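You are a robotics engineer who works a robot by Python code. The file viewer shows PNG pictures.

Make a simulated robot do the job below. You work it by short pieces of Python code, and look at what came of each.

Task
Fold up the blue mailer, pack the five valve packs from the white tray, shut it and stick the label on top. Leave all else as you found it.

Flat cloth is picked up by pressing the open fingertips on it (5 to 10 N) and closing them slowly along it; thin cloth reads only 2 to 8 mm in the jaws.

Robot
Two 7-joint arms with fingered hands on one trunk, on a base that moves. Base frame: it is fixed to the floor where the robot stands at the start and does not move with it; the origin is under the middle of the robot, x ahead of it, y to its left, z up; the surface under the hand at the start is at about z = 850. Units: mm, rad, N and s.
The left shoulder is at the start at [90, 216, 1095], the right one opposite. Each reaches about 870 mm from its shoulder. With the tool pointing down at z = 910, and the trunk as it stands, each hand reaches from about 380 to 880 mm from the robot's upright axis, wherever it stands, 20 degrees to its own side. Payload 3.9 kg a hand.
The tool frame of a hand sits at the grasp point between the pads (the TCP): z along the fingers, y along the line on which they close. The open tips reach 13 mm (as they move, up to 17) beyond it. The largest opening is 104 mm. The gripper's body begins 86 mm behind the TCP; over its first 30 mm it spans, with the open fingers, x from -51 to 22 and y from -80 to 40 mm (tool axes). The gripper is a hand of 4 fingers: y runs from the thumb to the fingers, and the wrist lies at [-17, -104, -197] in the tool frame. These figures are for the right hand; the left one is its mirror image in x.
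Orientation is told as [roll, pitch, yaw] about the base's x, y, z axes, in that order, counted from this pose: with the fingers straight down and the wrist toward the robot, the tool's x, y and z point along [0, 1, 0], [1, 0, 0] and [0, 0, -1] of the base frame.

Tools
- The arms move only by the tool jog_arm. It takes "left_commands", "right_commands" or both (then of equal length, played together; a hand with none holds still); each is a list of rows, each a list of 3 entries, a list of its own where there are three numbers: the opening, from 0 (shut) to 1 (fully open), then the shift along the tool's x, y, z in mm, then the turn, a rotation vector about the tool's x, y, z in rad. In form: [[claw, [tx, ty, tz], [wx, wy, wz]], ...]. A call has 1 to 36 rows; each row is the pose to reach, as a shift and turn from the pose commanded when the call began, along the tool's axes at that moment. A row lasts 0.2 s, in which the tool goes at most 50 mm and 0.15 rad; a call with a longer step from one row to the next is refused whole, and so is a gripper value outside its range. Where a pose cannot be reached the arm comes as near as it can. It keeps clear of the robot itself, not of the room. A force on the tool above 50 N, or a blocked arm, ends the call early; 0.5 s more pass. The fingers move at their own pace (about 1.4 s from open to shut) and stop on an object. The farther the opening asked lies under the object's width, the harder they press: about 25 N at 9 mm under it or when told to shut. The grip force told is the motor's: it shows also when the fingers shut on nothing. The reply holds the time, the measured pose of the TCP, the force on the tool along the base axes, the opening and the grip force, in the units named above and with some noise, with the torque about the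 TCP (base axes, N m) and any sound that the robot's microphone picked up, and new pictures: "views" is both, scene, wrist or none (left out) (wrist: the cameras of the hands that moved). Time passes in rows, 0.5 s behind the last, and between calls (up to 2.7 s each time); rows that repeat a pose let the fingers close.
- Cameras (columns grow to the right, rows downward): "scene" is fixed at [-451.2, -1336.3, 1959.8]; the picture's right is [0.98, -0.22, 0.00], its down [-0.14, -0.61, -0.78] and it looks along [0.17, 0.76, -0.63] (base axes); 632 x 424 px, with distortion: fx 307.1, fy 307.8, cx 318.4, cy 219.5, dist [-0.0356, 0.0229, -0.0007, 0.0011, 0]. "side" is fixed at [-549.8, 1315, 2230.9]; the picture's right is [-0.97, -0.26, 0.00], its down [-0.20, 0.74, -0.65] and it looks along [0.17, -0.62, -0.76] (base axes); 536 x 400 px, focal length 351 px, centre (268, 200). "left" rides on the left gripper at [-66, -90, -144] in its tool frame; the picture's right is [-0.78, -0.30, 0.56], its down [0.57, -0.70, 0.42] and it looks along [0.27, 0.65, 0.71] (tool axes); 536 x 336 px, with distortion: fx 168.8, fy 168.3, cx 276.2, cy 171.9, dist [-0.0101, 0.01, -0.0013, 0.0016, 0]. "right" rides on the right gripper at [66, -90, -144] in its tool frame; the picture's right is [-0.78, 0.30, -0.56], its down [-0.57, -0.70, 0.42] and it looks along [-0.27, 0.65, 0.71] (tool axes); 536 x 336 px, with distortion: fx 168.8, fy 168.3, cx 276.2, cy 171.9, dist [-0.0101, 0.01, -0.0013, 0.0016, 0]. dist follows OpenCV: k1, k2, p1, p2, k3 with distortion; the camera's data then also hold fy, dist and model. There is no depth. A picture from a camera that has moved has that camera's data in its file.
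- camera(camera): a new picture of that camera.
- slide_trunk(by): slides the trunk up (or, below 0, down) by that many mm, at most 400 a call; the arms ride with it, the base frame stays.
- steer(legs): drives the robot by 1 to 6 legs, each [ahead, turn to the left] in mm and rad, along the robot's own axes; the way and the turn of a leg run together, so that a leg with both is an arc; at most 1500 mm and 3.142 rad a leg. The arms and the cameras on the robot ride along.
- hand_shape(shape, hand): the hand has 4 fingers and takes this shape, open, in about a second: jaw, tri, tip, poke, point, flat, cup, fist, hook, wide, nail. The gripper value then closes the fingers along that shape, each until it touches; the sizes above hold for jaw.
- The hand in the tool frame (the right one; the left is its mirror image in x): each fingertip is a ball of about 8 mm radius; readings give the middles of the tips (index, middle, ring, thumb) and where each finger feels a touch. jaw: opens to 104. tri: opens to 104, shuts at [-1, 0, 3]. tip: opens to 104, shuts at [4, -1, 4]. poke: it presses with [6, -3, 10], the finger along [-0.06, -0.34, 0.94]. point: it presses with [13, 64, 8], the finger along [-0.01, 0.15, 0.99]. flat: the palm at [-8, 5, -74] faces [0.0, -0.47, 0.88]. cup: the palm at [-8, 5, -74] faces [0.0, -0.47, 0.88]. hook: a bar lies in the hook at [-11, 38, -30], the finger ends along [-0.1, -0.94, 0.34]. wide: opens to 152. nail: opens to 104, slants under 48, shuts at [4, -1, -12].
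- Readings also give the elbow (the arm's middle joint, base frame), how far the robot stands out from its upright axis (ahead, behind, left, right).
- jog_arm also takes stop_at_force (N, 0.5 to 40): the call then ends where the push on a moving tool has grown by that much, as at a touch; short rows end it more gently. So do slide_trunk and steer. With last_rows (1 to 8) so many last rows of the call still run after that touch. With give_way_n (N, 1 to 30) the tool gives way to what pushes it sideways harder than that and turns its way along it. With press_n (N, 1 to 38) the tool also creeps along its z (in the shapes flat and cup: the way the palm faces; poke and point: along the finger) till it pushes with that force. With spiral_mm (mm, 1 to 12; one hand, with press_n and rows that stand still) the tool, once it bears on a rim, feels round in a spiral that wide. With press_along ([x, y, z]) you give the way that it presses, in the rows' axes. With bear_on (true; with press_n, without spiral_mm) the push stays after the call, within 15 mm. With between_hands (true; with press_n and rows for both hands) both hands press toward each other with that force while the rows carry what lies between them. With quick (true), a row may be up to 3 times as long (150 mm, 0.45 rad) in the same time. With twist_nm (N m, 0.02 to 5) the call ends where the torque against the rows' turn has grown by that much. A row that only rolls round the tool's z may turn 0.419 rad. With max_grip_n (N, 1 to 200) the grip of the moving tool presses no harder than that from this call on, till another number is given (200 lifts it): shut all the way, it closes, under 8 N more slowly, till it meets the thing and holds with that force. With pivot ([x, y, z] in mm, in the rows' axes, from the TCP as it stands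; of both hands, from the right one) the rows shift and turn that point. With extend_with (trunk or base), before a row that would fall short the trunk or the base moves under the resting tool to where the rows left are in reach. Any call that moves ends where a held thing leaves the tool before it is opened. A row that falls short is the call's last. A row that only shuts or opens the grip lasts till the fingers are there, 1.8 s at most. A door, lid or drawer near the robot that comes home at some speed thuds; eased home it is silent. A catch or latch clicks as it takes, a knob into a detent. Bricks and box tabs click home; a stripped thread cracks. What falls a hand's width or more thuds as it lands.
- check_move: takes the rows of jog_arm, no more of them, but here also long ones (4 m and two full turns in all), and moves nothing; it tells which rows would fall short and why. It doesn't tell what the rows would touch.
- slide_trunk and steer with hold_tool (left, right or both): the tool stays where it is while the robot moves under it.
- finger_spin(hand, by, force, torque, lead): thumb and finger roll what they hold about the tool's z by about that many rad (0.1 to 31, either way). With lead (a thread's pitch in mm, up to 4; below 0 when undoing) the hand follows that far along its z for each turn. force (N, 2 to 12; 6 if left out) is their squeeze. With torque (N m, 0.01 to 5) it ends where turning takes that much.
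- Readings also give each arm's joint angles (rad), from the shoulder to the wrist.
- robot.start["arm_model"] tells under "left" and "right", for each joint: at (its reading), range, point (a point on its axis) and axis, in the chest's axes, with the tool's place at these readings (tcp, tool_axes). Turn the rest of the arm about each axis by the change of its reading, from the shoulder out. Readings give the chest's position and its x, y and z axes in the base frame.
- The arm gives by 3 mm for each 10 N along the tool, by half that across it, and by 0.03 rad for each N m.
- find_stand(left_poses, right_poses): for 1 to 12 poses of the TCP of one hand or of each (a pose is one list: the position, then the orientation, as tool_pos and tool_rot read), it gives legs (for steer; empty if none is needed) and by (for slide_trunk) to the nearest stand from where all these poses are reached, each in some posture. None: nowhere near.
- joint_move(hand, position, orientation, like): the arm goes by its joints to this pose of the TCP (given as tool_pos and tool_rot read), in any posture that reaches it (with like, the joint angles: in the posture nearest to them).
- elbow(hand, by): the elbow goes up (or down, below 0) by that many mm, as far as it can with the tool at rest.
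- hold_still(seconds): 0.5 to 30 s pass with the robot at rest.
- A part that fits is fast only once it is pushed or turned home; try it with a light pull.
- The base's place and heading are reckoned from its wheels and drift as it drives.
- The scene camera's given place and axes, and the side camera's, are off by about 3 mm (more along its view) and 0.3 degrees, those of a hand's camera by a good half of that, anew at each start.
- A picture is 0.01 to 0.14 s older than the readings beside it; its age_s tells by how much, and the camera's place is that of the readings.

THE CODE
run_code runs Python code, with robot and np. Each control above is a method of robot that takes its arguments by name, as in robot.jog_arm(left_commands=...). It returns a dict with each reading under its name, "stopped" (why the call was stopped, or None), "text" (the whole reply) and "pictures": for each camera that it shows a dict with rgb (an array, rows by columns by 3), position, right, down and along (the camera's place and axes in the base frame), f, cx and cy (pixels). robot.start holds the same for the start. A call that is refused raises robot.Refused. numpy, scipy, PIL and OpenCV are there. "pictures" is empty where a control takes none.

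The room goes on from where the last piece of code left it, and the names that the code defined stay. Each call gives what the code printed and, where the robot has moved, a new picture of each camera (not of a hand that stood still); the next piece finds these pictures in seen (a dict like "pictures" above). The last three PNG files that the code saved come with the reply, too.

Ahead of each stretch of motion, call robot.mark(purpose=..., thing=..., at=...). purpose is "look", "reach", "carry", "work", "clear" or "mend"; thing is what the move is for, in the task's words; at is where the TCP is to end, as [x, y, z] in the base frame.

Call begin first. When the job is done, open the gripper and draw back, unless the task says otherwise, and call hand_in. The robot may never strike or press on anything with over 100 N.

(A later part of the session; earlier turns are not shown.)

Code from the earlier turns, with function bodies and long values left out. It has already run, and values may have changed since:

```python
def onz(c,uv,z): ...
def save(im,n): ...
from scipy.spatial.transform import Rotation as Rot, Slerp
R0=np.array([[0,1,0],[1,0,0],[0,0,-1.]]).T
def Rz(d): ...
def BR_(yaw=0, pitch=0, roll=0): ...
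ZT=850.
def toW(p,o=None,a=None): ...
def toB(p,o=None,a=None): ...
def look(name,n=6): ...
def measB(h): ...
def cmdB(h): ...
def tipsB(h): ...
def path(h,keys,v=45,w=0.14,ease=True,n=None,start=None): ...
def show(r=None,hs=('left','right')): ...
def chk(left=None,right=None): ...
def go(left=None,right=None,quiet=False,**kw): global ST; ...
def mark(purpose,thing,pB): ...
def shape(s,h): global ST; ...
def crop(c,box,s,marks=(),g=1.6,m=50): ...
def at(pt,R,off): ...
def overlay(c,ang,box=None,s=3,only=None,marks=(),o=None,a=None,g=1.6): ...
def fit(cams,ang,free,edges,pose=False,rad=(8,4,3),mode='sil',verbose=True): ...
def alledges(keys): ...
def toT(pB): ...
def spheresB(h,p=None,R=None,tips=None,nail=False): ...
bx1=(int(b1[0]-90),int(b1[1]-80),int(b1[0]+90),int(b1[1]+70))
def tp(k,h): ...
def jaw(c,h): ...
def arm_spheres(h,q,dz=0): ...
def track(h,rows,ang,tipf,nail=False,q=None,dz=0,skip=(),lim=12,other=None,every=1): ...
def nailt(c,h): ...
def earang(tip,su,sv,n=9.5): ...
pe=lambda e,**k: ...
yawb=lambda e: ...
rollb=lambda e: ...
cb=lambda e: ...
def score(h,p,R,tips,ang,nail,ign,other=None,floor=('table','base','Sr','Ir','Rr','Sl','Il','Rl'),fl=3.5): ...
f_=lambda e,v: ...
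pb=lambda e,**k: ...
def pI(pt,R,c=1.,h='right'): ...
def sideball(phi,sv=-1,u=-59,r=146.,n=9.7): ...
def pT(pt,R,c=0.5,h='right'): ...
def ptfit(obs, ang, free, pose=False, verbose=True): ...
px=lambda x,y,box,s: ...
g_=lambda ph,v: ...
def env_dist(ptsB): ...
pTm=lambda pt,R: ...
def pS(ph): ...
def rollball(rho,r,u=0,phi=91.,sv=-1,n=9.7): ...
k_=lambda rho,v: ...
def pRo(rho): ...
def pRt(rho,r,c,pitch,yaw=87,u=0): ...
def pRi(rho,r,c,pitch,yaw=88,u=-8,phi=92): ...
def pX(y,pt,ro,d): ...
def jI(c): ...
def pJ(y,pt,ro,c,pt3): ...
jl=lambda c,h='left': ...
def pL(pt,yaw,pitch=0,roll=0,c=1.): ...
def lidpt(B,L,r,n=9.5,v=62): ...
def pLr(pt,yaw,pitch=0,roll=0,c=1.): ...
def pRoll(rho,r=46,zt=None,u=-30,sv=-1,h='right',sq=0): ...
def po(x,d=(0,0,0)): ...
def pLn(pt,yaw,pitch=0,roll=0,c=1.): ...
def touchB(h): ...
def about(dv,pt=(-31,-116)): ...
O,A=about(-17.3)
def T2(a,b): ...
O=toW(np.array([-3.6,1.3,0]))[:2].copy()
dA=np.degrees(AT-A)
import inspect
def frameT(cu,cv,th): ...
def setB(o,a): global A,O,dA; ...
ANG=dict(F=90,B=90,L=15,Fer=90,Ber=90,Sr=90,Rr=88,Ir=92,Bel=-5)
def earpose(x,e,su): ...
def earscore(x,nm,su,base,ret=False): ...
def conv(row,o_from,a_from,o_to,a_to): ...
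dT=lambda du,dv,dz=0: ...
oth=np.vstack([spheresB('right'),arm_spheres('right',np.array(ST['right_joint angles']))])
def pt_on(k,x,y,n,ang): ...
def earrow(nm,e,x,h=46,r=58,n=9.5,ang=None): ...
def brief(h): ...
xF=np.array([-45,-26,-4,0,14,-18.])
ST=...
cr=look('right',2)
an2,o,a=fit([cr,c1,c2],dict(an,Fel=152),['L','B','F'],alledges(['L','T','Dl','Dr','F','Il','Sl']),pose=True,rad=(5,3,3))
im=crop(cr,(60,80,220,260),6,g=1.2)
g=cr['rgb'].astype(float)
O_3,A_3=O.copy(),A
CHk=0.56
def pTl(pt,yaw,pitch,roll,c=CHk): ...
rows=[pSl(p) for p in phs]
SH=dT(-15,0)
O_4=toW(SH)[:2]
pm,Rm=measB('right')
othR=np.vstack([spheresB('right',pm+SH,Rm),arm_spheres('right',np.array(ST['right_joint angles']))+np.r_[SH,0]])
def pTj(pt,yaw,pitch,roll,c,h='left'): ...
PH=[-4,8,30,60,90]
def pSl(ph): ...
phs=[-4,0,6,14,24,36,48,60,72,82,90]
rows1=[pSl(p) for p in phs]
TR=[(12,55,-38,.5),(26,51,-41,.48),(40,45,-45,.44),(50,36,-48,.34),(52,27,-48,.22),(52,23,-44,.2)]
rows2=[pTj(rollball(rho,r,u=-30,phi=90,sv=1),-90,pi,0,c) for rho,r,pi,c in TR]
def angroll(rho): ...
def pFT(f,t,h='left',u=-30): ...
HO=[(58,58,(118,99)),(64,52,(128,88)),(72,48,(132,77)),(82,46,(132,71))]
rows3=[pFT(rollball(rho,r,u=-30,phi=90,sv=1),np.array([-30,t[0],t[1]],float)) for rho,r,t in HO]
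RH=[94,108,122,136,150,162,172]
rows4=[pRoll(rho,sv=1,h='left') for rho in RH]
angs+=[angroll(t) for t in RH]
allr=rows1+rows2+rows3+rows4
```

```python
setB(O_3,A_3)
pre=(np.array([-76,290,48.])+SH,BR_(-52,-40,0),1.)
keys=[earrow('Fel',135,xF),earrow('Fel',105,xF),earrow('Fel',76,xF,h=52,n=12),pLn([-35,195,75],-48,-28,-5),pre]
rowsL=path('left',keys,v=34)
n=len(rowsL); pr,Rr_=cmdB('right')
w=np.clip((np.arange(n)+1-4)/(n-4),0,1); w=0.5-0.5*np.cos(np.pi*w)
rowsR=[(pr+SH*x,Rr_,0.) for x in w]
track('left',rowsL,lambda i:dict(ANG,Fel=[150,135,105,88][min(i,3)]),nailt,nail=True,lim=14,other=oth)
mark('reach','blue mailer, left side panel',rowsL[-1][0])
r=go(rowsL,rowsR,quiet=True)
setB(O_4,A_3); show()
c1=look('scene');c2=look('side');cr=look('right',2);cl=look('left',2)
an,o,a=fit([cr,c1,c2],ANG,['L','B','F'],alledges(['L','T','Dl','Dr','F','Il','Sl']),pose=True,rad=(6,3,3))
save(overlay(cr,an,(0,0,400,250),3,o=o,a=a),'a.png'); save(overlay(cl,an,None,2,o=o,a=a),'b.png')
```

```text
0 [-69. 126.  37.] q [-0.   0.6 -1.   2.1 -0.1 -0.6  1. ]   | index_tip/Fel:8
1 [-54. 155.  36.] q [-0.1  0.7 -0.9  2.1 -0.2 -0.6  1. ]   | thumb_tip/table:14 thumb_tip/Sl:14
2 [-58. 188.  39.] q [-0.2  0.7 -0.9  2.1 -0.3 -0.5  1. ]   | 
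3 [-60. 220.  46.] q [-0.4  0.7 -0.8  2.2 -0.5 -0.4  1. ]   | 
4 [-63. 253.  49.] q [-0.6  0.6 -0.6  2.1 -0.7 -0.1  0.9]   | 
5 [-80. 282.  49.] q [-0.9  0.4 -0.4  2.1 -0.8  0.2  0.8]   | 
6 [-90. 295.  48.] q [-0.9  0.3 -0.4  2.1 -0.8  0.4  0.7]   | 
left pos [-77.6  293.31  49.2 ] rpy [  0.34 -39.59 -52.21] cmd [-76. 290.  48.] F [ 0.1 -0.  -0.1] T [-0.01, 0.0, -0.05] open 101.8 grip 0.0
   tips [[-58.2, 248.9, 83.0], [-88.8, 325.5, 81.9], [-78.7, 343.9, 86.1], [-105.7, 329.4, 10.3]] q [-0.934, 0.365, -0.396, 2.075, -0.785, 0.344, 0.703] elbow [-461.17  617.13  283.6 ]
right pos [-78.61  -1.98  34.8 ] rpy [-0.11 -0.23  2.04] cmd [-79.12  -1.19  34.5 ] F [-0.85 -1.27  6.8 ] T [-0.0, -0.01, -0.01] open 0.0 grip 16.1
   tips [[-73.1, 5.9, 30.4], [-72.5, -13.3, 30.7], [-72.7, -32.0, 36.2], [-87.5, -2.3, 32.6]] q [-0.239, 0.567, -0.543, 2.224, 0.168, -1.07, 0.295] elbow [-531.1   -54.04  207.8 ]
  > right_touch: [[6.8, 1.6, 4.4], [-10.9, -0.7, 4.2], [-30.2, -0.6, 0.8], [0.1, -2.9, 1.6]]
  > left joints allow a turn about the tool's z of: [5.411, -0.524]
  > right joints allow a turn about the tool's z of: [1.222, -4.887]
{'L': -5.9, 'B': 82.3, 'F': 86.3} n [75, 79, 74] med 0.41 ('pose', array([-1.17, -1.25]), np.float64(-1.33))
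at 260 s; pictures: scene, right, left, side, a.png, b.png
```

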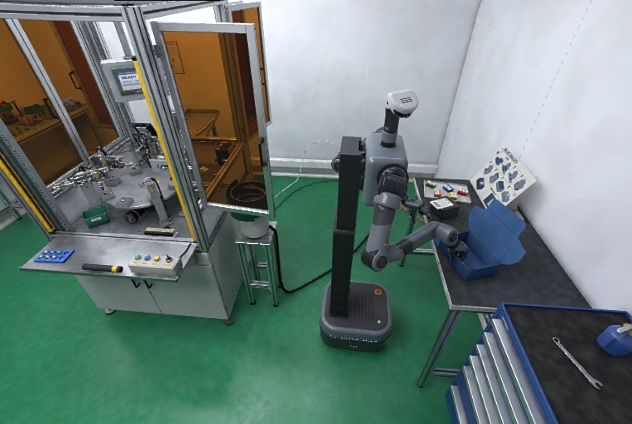

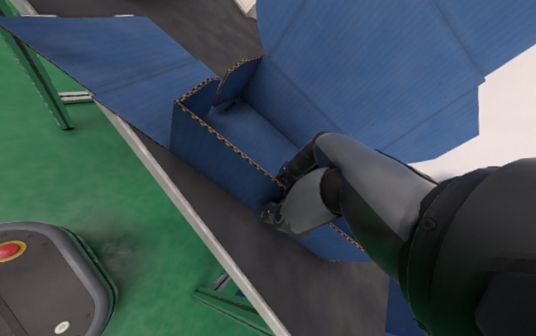

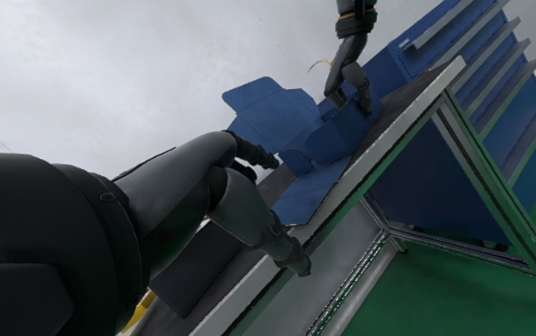

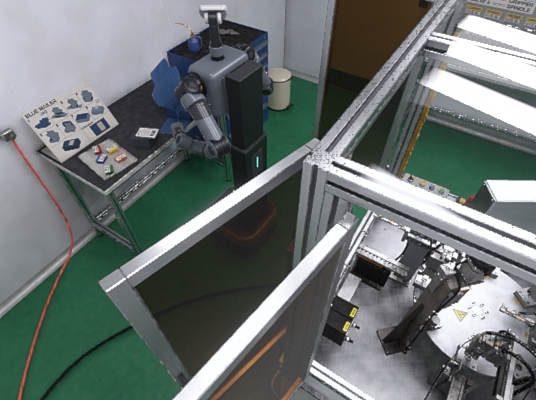

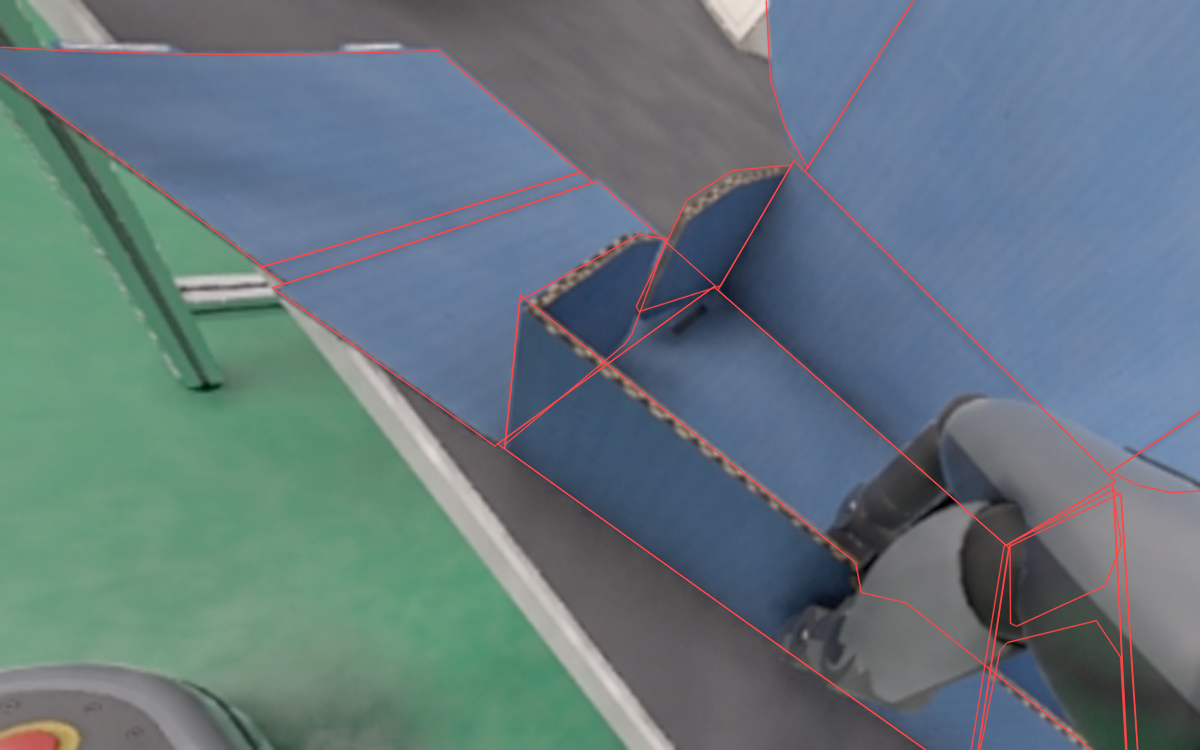

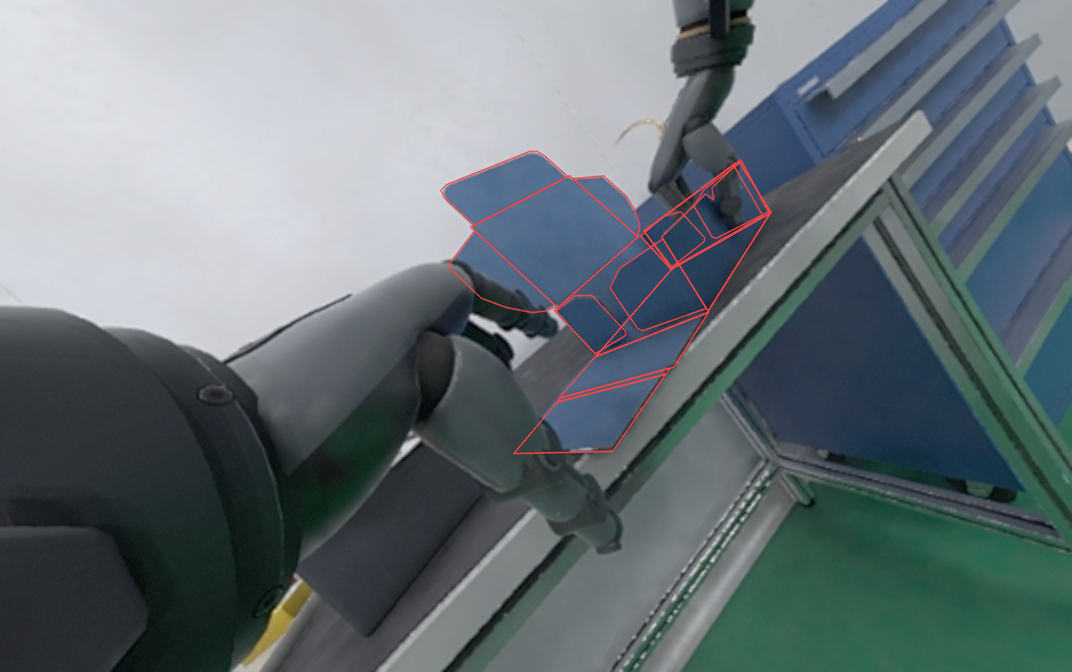

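```python
setB(o,a); ANG.update(L=-6.5,B=83,F=86); print(toT(np.zeros(3)),-dA)
mark('reach','blue mailer, left side panel',[-51,258,0])
shape('jaw','left')
othR=np.vstack([spheresB('right'),arm_spheres('right',np.array(ST['right_joint angles']))])
PH=[-4,8,30,60,90]
def pSl(ph):
    g=lambda v:float(np.interp(ph,PH,v))
    return pTj(sideball(ph,sv=1,u=g([-61,-55,-45,-35,-30]),r=g([150,145,142,140,139])),g([-52,-54,-63,-77,-88]),g([-46,-46,-41,-36,-35]),0,g([0.42,0.4,0.4,0.45,0.5]))
hk=pSl(-4); back=Rz(-52)@np.array([-1.,0,0])
app=path('left',[(hk[0]+back*28+[0,0,14],BR_(-52,-45,0),0.55),(hk[0]+back*20+[0,0,1],hk[1],0.42),hk],v=22)
phs=[-1,3,8,15,24,35,47,59,70,80,87,91]
rows1=[pSl(p) for p in phs]; angs=[dict(ANG,Sl=max(0,p),Bel=min(90,83+max(0,p-30)/8),Fel=min(90,88+max(0,p-60)/15)) for p in phs]
print(toT(hk[0]+hk[1]@jaw(0.42,'left')[3]))
track('left',app+rows1,lambda i:ANG if i<len(app) else angs[i-len(app)],jaw,lim=12,other=othR)
chk(left=app+rows1)
```

```text
[-62.41 -40.16   0.  ] 18.368684744427732
[-205.06  195.87  -18.64]
0 [-78. 287.  43.] q [-0.9  0.3 -0.4  2.  -0.8  0.4  0.7]   | 
1 [-72. 281.  31.] q [-0.9  0.3 -0.4  2.  -0.7  0.4  0.6]   | 
2 [-65. 274.  15.] q [-0.8  0.3 -0.4  1.9 -0.7  0.5  0.6]   | 
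3 [-56. 262.   5.] q [-0.8  0.2 -0.4  1.8 -0.7  0.5  0.6]   | thumb_tip/Il:8 thumb/Il:11
4 [-49. 254.   5.] q [-0.7  0.2 -0.4  1.8 -0.7  0.5  0.6]   | thumb/Il:3 thumb_tip/Il:4 thumb_tip/table:7
5 [-48. 253.  12.] q [-0.7  0.2 -0.4  1.8 -0.7  0.5  0.6]   | thumb_tip/Il:-3 thumb/Il:-3 thumb_tip/table:5
6 [-46. 252.  22.] q [-0.7  0.3 -0.4  1.9 -0.7  0.5  0.6]   | thumb_tip/Il:-5 thumb/Il:-4 thumb_tip/table:3
7 [-44. 250.  35.] q [-0.7  0.3 -0.4  1.9 -0.7  0.4  0.7]   | thumb/Il:-5 thumb_tip/Il:-4 thumb_tip/table:6
8 [-41. 245.  52.] q [-0.7  0.4 -0.4  2.  -0.8  0.4  0.8]   | thumb/Il:-3 thumb_tip/Il:-3
9 [-38. 237.  72.] q [-0.6  0.6 -0.5  2.  -0.8  0.3  0.9]   | thumb/Il:-2 thumb_tip/Il:-2
10 [-34. 222.  96.] q [-0.5  0.7 -0.5  2.1 -0.8  0.2  1.1]   | thumb_tip/Il:-0 thumb/Il:1
11 [-32. 201. 119.] q [-0.3  0.9 -0.7  2.1 -0.8  0.1  1.2]   | thumb_tip/Il:-0 thumb/Il:4
12 [-30. 177. 137.] q [-0.   1.1 -0.8  2.2 -0.7  0.   1.4]   | thumb_tip/Il:-0 thumb/Il:7
13 [-29. 152. 150.] q [ 0.2  1.1 -1.   2.1 -0.7  0.   1.4]   | thumb_tip/Il:-0 thumb/Il:10
14 [-29. 128. 158.] q [ 0.4  1.1 -1.1  2.1 -0.7  0.   1.5]   | thumb_tip/Il:-0
15 [-29. 110. 161.] q [ 0.5  1.1 -1.2  2.1 -0.7  0.   1.5]   | thumb_tip/Il:-0
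16 [-29. 100. 162.] q [ 0.5  1.1 -1.2  2.  -0.6  0.   1.5]   | thumb_tip/Il:-0
17 rows: every row is in reach
left fingertips at the last pose, as now bent (base frame): [[449.0, -393.0, 1041.0], [473.0, -394.0, 1042.0], [495.0, -388.0, 1043.0], [456.0, -297.0, 978.0]]
at 261 s; pictures: scene, side
```

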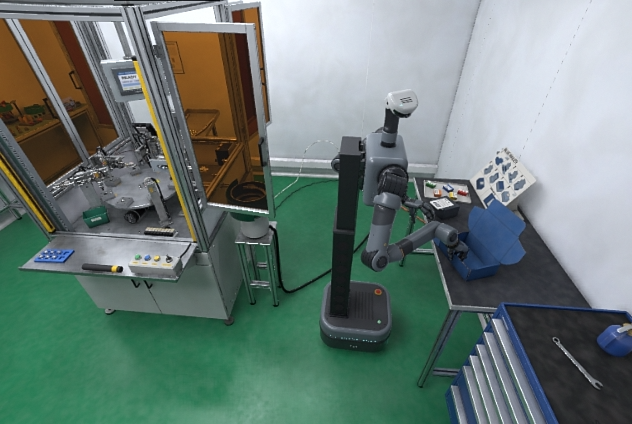

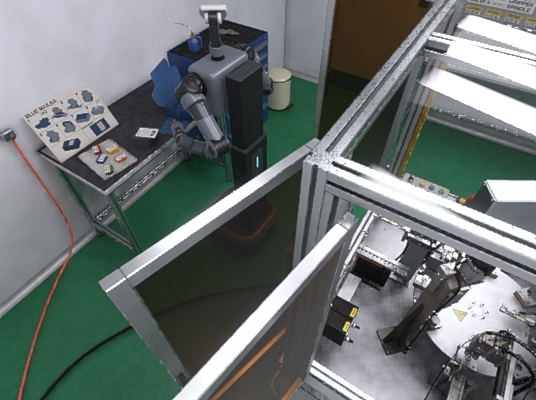

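```python
PH=[-4,3,12,30,60,90]
def pSl(ph):
    g=lambda v:float(np.interp(ph,PH,v))
    return pTj(sideball(ph,sv=1,u=g([-61,-60,-52,-45,-35,-30]),r=g([150,149,143,141,140,139])),g([-52,-53,-56,-63,-77,-88]),g([-46,-46,-45,-41,-36,-35]),0,g([0.42,0.42,0.42,0.42,0.46,0.5]))
rows1=[pSl(p) for p in phs]
mark('reach','blue mailer, left side panel',app[-1][0])
r=go(app)
cr=look('right',2);cl=look('left',2); c2=look('side',4)
save(overlay(cl,ANG,(186,110,386,280),5,only=('Il','Sl'),marks=[tipsB('left')[3]]),'b.png'); save(crop(cr,(0,0,150,110),6),'a.png')
```

```text
left pos [-50.87 253.28   5.2 ] rpy [ -0.06 -45.84 -51.69] cmd [-48.95 253.53   4.74] F [-0.21 -0.5  -0.1 ] T [0.0, 0.0, 0.0] open 47.4 grip 4.4
   tips [[-43.6, 229.5, 22.7], [-28.4, 242.1, 23.8], [-13.0, 256.9, 26.8], [-63.8, 270.5, -21.7]] q [-0.744, 0.216, -0.394, 1.806, -0.712, 0.485, 0.579] elbow [-441.26  567.12  230.1 ]
  > right_touch: [[7.1, 1.8, 4.1], [-11.2, 0.1, 3.9], [-29.8, -2.0, -0.5], [0.0, -2.6, 2.3]]
  > left joints allow a turn about the tool's z of: [5.236, -0.524]
at 263 s; pictures: scene, left, side, b.png, a.png
```

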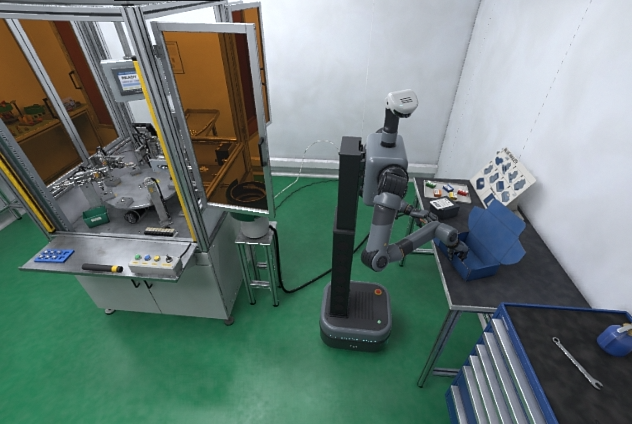

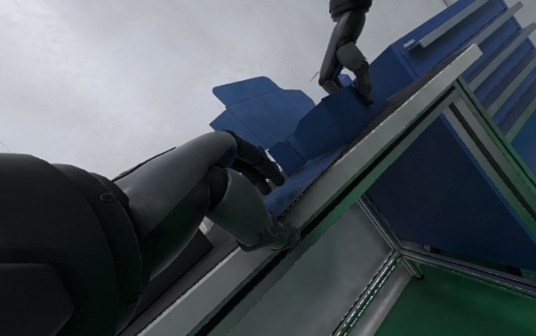

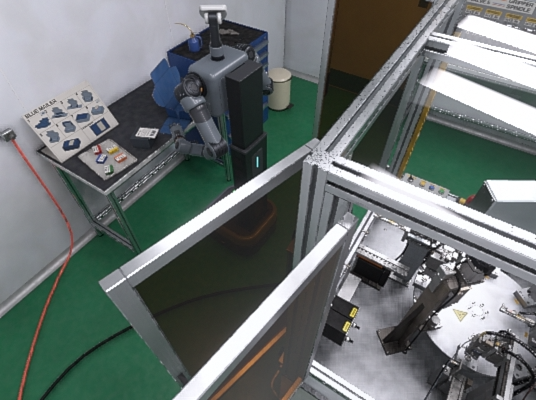

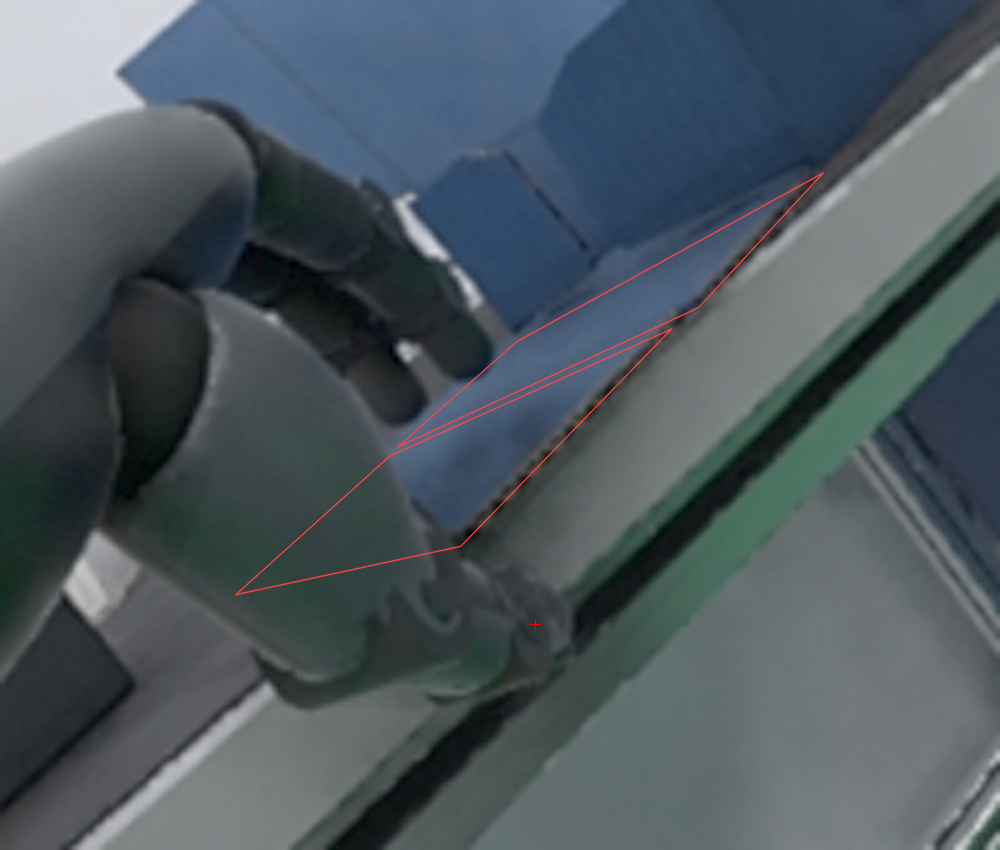

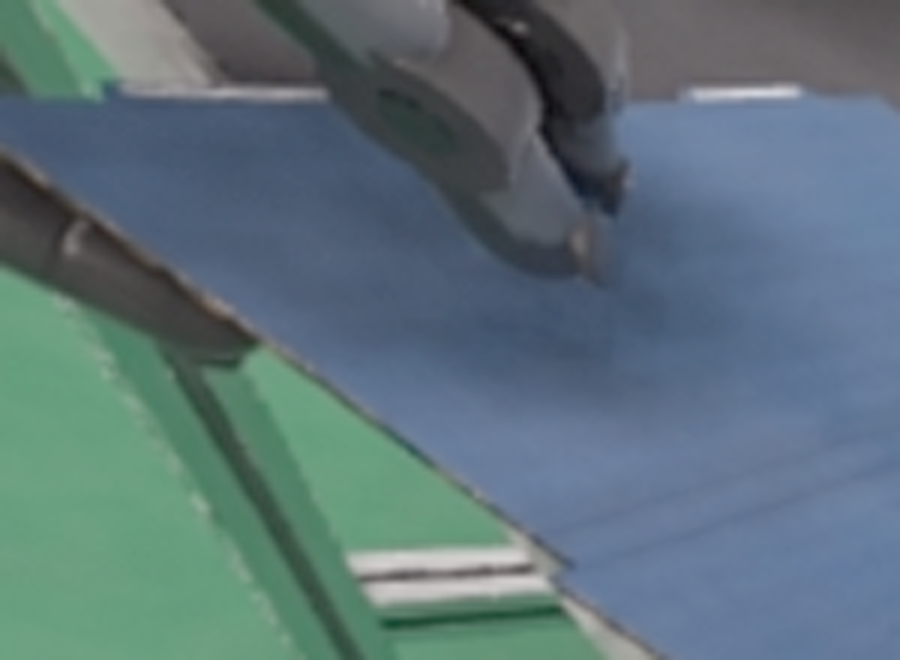

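```python
mark('work','blue mailer, left side panel',rows1[-1][0])
r=go(rows1[:6],quiet=True); brief('left'); print(ST['left_joint angles'])
tc=touchB('left')
if tc and tc[3] is not None and not r['stopped']:
    r=go(rows1[6:])
cr=look('right',2);cl=look('left',2); c1=look('scene',4)
an=dict(ANG,Sl=88,Bel=90,Fel=90)
save(overlay(cr,an,(0,0,400,250),3),'a.png'); save(overlay(cl,an,None,2),'b.png'); save(overlay(c1,an,bx1,4),'c.png')
```

```text
left tip [-30.1 194.6 112. ] th [-40.9 242.5  74.1] touch [None, None, None, [-42.9, 236.7, 80.2]] F [-1.3  0.4 -1.3] []
[-0.468, 0.766, -0.567, 2.101, -0.752, 0.147, 1.054]
left pos [-28.73 101.1  162.6 ] rpy [  0.   -34.72 -87.73] cmd [-29.05 100.18 162.07] F [-1.79  0.53  0.8 ] T [0.0, 0.01, 0.02] open 53.0 grip 0.0
   tips [[-37.6, 70.6, 178.3], [-15.8, 72.1, 178.7], [4.0, 75.0, 180.7], [-29.4, 127.5, 139.1]] q [0.548, 1.066, -1.225, 2.065, -0.539, 0.012, 1.415] elbow [-70.46 632.44 333.1 ]
  > left_touch: [-, -, -, [-0.3, -29.8, 9.4]]
  > right_touch: [[8.3, 0.8, 4.1], [-11.7, -0.3, 3.4], [-29.2, -1.8, 0.0], [0.2, -3.9, 2.0]]
  > left joints allow a turn about the tool's z of: [5.061, -2.443]
at 266 s; pictures: scene, left, side, a.png, b.png, c.png
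```

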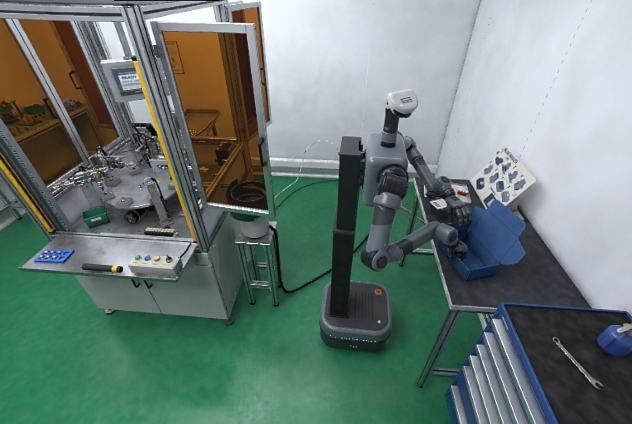

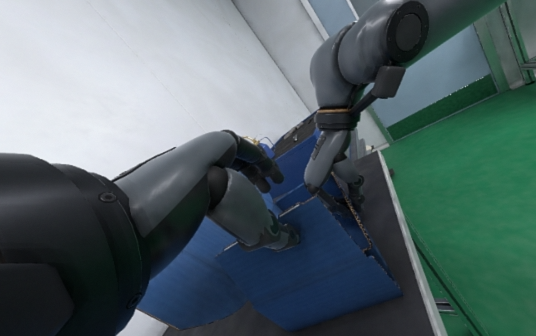

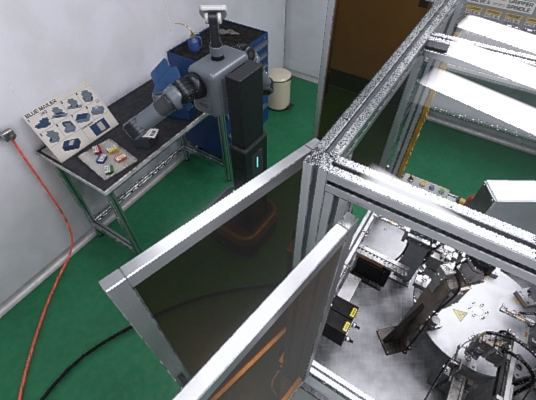

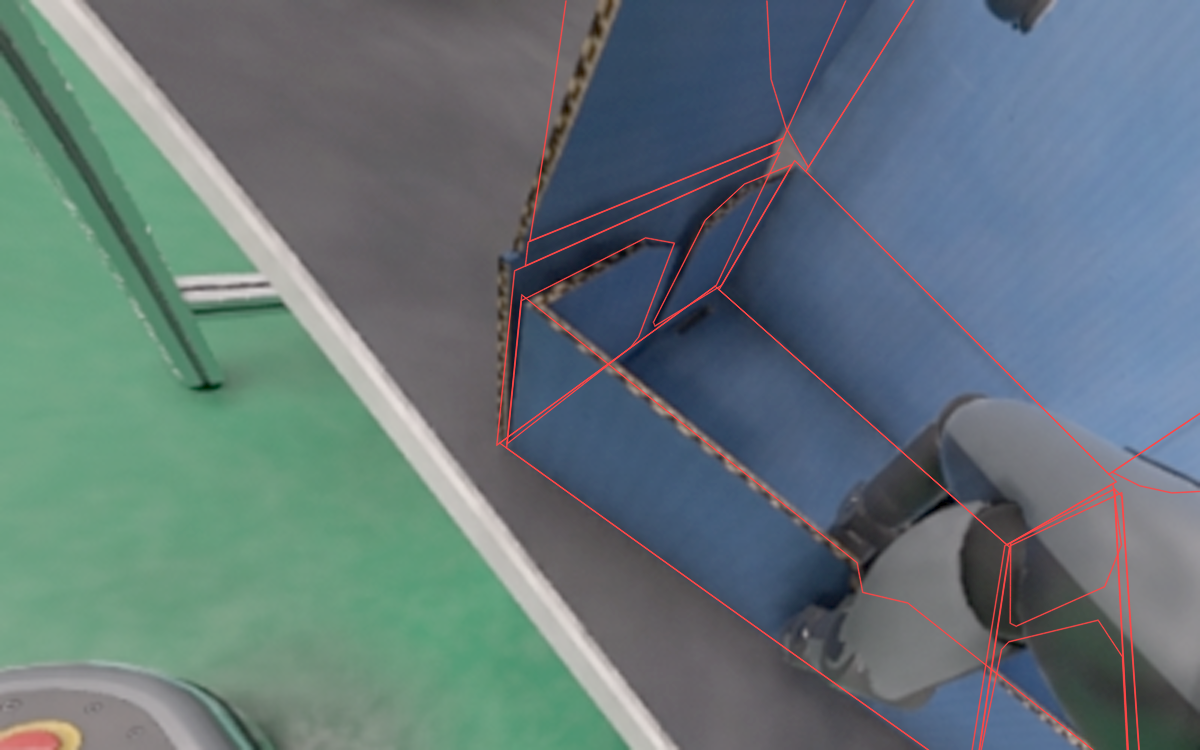

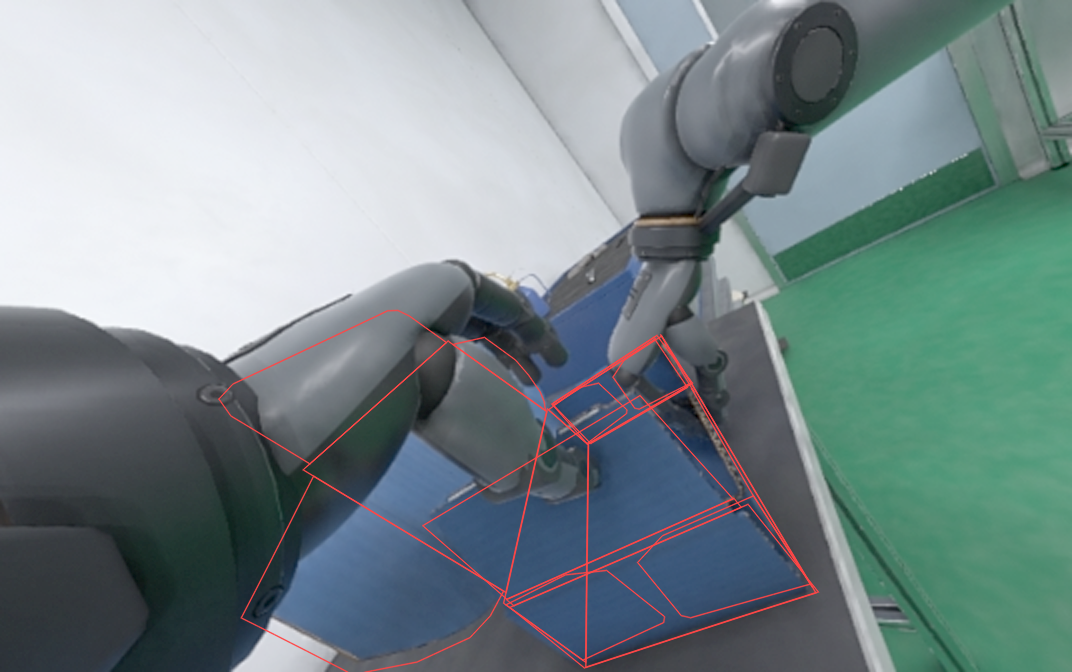

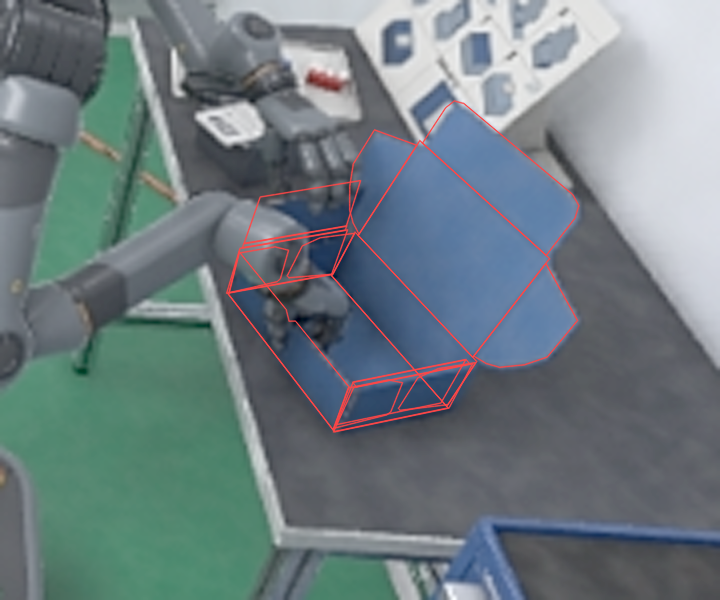

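```python
TR=[(14,56,-36,.5),(27,52,-38,.48),(40,45,-41,.43),(50,37,-44,.34),(54,28,-43,.24),(55,23,-38,.21)]
rows2=[pTj(rollball(rho,r,u=-30,phi=90,sv=1),-90,pi,0,c) for rho,r,pi,c in TR]
HO=[(59,59,(113,102)),(63,55,(123,93)),(69,50,(130,82)),(77,47,(130.5,74)),(87,46,(129.5,69))]
rows3=[pFT(rollball(rho,r,u=-30,phi=90,sv=1),np.array([-30,t[0],t[1]],float)) for rho,r,t in HO]
angs=[angroll(t[0]) for t in TR+HO]
track('left',rows2+rows3,lambda i:angs[i],jaw,lim=20,other=othR,skip=('Fel','Bel','Rl','Sl'))
print([round(r[2],2) for r in rows2+rows3],[int(Rot.from_matrix(r[1]@R0.T).as_euler('xyz',degrees=True)[1]) for r in rows2+rows3])
chk(left=rows2+rows3)
mark('work','blue mailer, left inner wall',rows3[-1][0])
r=go(rows2+[rows2[-1]])
cr=look('right',2);cl=look('left',2)
an=angroll(55)
save(overlay(cr,an,(0,0,400,250),3),'a.png'); save(overlay(cl,an,(130,80,450,320),4,only=('Sl','Il','F')),'b.png')
```

```text
0 [-30.  88. 163.] q [ 0.6  1.  -1.2  2.  -0.5  0.1  1.4]   | thumb_tip/Il:-0 thumb/Il:18
1 [-30.  78. 157.] q [ 0.5  1.  -1.2  2.  -0.5  0.1  1.4]   | thumb_tip/Il:-0 thumb/Il:19
2 [-30.  74. 147.] q [ 0.4  0.9 -1.1  1.9 -0.6  0.1  1.3]   | thumb_tip/Il:-0 thumb/Il:19
3 [-30.  78. 135.] q [ 0.3  0.8 -1.   1.9 -0.6  0.2  1.2]   | thumb_tip/Il:-0 index_tip/Il:10 middle_tip/Il:10 ring_tip/Il:12 thumb/Il:16
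4 [-30.  86. 124.] q [ 0.3  0.8 -1.   1.9 -0.6  0.2  1.2]   | thumb_tip/Il:-0 middle_tip/Il:4 index_tip/Il:4 ring_tip/Il:8 thumb/Il:15 middle/Il:18 index/Il:19
5 [-30.  90. 119.] q [ 0.4  0.9 -1.1  1.9 -0.6  0.2  1.3]   | thumb_tip/Il:-0 middle_tip/Il:1 index_tip/Il:1 ring_tip/Il:5 middle/Il:13 index/Il:15 thumb/Il:16
6 [-30.  94. 115.] q [ 0.8  1.  -1.5  2.  -0.6 -0.   1.6]   | middle_tip/Il:-0 index_tip/Il:0 ring_tip/Il:4 thumb_tip/Il:5 middle/Il:11 index/Il:12 ring/Il:14
7 [-30.  99. 108.] q [ 0.8  1.  -1.5  2.  -0.6 -0.   1.5]   | middle_tip/Il:-0 index_tip/Il:0 thumb_tip/Il:3 ring_tip/Il:4 middle/Il:12 index/Il:13 ring/Il:15
8 [-30. 103.  99.] q [ 0.7  1.  -1.4  1.9 -0.6  0.   1.5]   | middle_tip/Il:-0 index_tip/Il:0 ring_tip/Il:4 thumb_tip/Il:5 middle/Il:14 index/Il:15 ring/Il:17
9 [-30. 103.  92.] q [ 0.7  1.  -1.4  1.9 -0.6  0.   1.5]   | middle_tip/Il:-0 index_tip/Il:0 ring_tip/Il:4 thumb_tip/Il:8 middle/Il:15 index/Il:16 ring/Il:18
10 [-30. 101.  85.] q [ 0.8  1.  -1.6  1.9 -0.6 -0.   1.5]   | middle_tip/Il:-0 index_tip/Il:-0 ring_tip/Il:4 thumb_tip/Il:10 middle/Il:16 index/Il:17 thumb/Il:18
[0.5, 0.48, 0.43, 0.34, 0.24, 0.21, np.float64(0.29), np.float64(0.39), np.float64(0.46), np.float64(0.47), np.float64(0.47)] [-35, -38, -40, -43, -43, -38, -25, -25, -26, -26, -23]
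11 rows: every row is in reach
left fingertips at the last pose, as now bent (base frame): [[448.0, -377.0, 945.0], [469.0, -376.0, 945.0], [490.0, -374.0, 949.0], [457.0, -314.0, 919.0]]
left pos [-30.9   90.23 122.  ] rpy [ -0.06 -37.82 -90.08] cmd [-30.    89.55 119.01] F [ 0.99 -0.62  5.9 ] T [0.04, 0.04, -0.02] open 31.2 grip 14.9
   tips [[-39.6, 69.8, 133.0], [-19.6, 69.9, 134.0], [-0.5, 74.0, 134.2], [-31.8, 100.3, 114.2]] q [0.367, 0.894, -1.087, 1.89, -0.656, 0.176, 1.354] elbow [-104.59  618.29  277.6 ]
  > left_touch: [[-12.9, 23.4, 12.5], [11.9, 21.5, 11.1], -, [-4.8, -14.6, 9.8]]
  > right_touch: [[8.0, 1.7, 4.3], [-10.3, -0.6, 3.8], [-28.6, -1.8, 0.2], [-0.4, -2.7, 3.1]]
  > left joints allow a turn about the tool's z of: [4.887, -2.618]
at 268 s; pictures: scene, left, side, a.png, b.png
```

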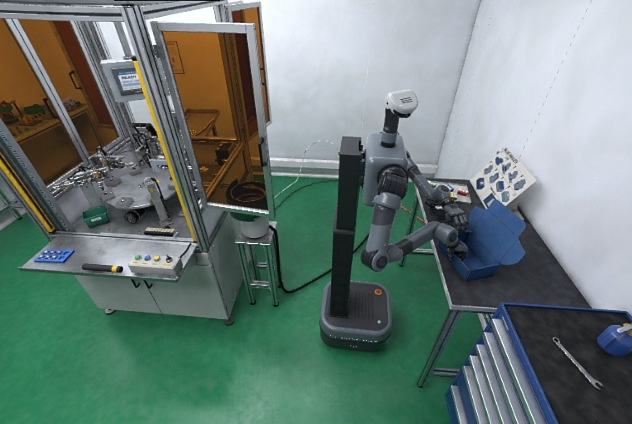

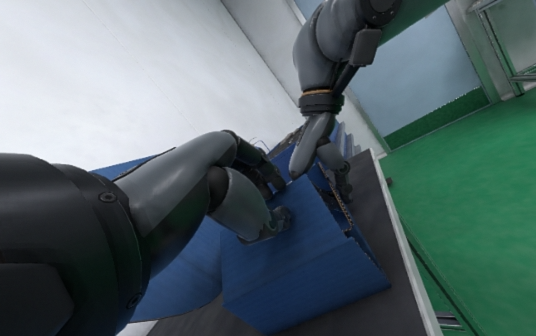

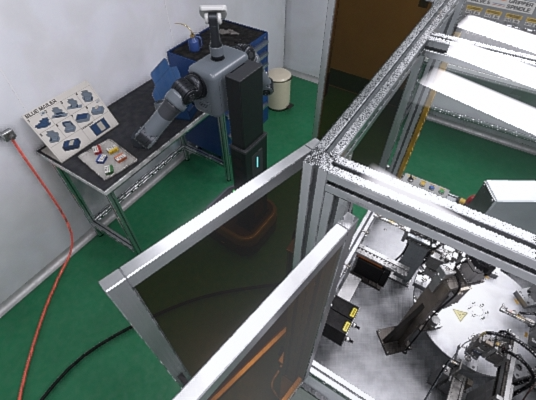

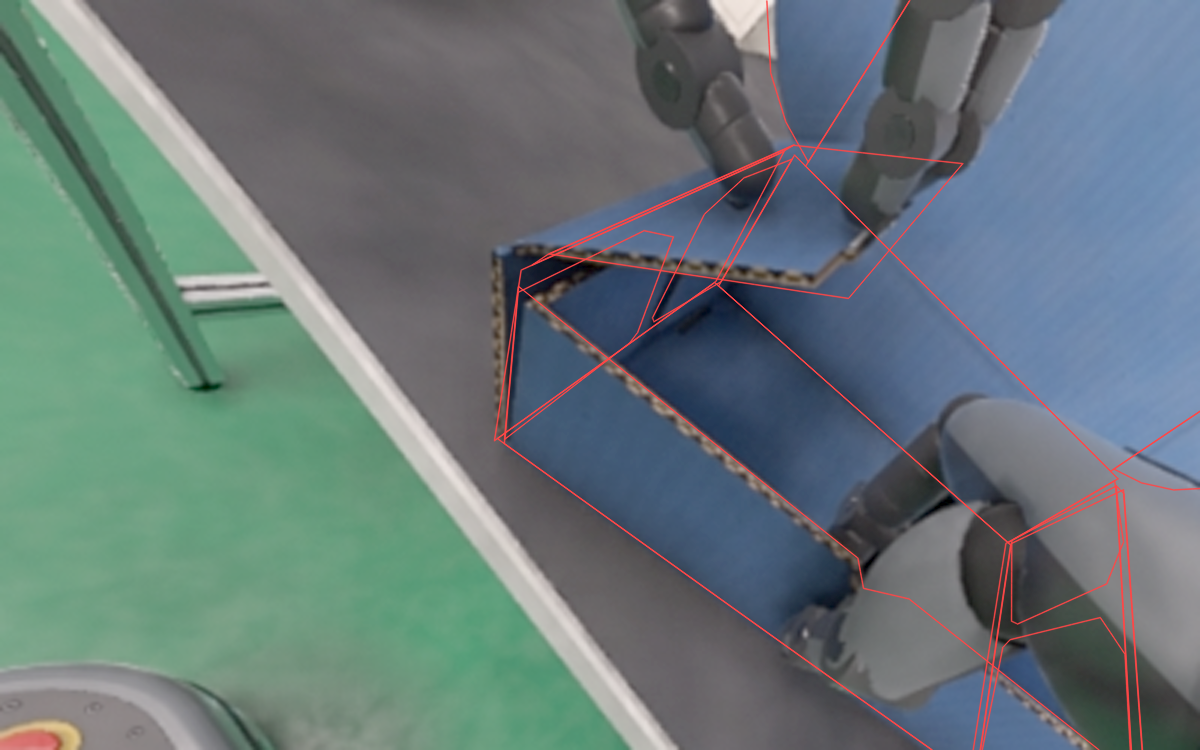

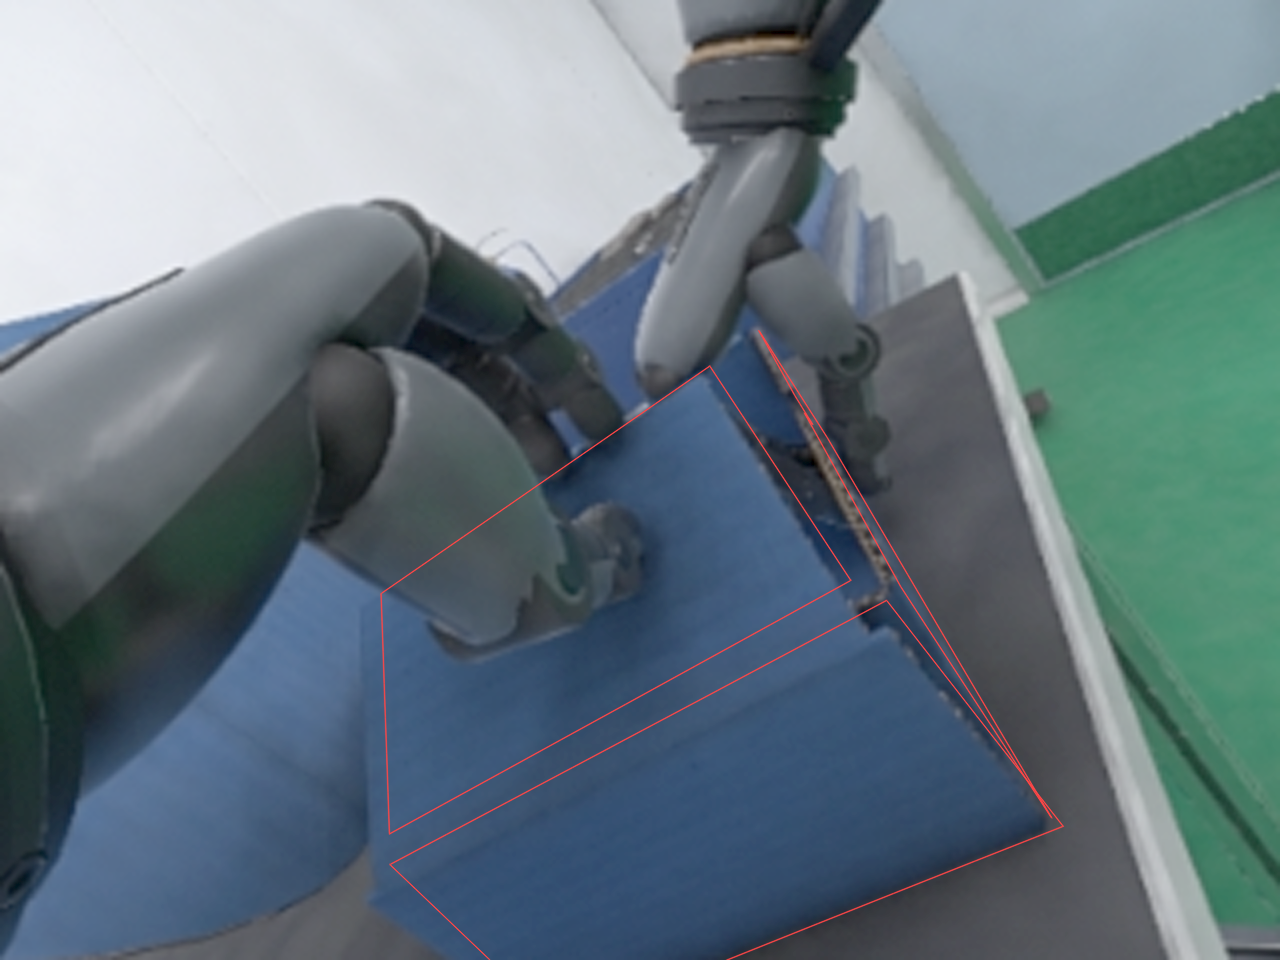

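```python
print(ST['left_fingertips'], rollball(55,38,u=-30,phi=88,sv=1))
rows=[pTj([-30,100.5,111],-90,-45,0,0.2),pTj([-30,98,110],-90,-50,0,0.1),pTj([-30,96,109],-90,-50,0,0.04),pTj([-30,95,108.5],-90,-47,0,0.04)]
mark('work','blue mailer, left inner wall',rows[-1][0])
r=go(rows)
print(touchB('left'))
cr=look('right',2);cl=look('left',2)
an,_,_=fit([cr],dict(angroll(58),Sl=85),['Sl','Il'],[('Sl',0),('Il',0),('Il',1)],rad=(10,5,3))
save(overlay(cr,an,(100,0,400,200),4,only=('Sl','Il','F')),'a.png'); save(overlay(cl,an,(130,80,450,320),4,only=('Sl','Il','F')),'b.png')
```

```text
[[-8.7, 22.9, 3.8], [11.3, 23.4, 3.0], [30.4, 20.3, 0.3], [-0.9, -12.7, 0.0]] [-30.    95.13 114.39]
left pos [-28.1   90.39 120.6 ] rpy [ -0.11 -47.04 -89.73] cmd [-28.1   90.39 120.6 ] F [0.01 0.8  0.9 ] T [-0.03, 0.02, -0.07] open 11.6 grip 15.4
   tips [[-36.2, 82.8, 126.2], [-16.3, 82.4, 126.7], [1.8, 82.6, 128.8], [-29.3, 92.2, 121.1]] q [0.14, 0.735, -0.892, 1.812, -0.613, 0.361, 1.124] elbow [-161.97  614.22  228.8 ]
  > right_touch: [[7.6, 1.1, 4.1], [-10.8, 0.5, 3.7], [-29.2, -2.1, 0.8], [-0.1, -3.0, 2.1]]
  > left joints allow a turn about the tool's z of: [4.538, -2.094]
  > stopped in row 4 (left hand): the held thing left the tool; the commanded pose is now the measured one
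[]
{'Sl': 90.5, 'Il': 20.9} n [6] med 0.59
at 270 s; pictures: scene, left, side, a.png, b.png
```

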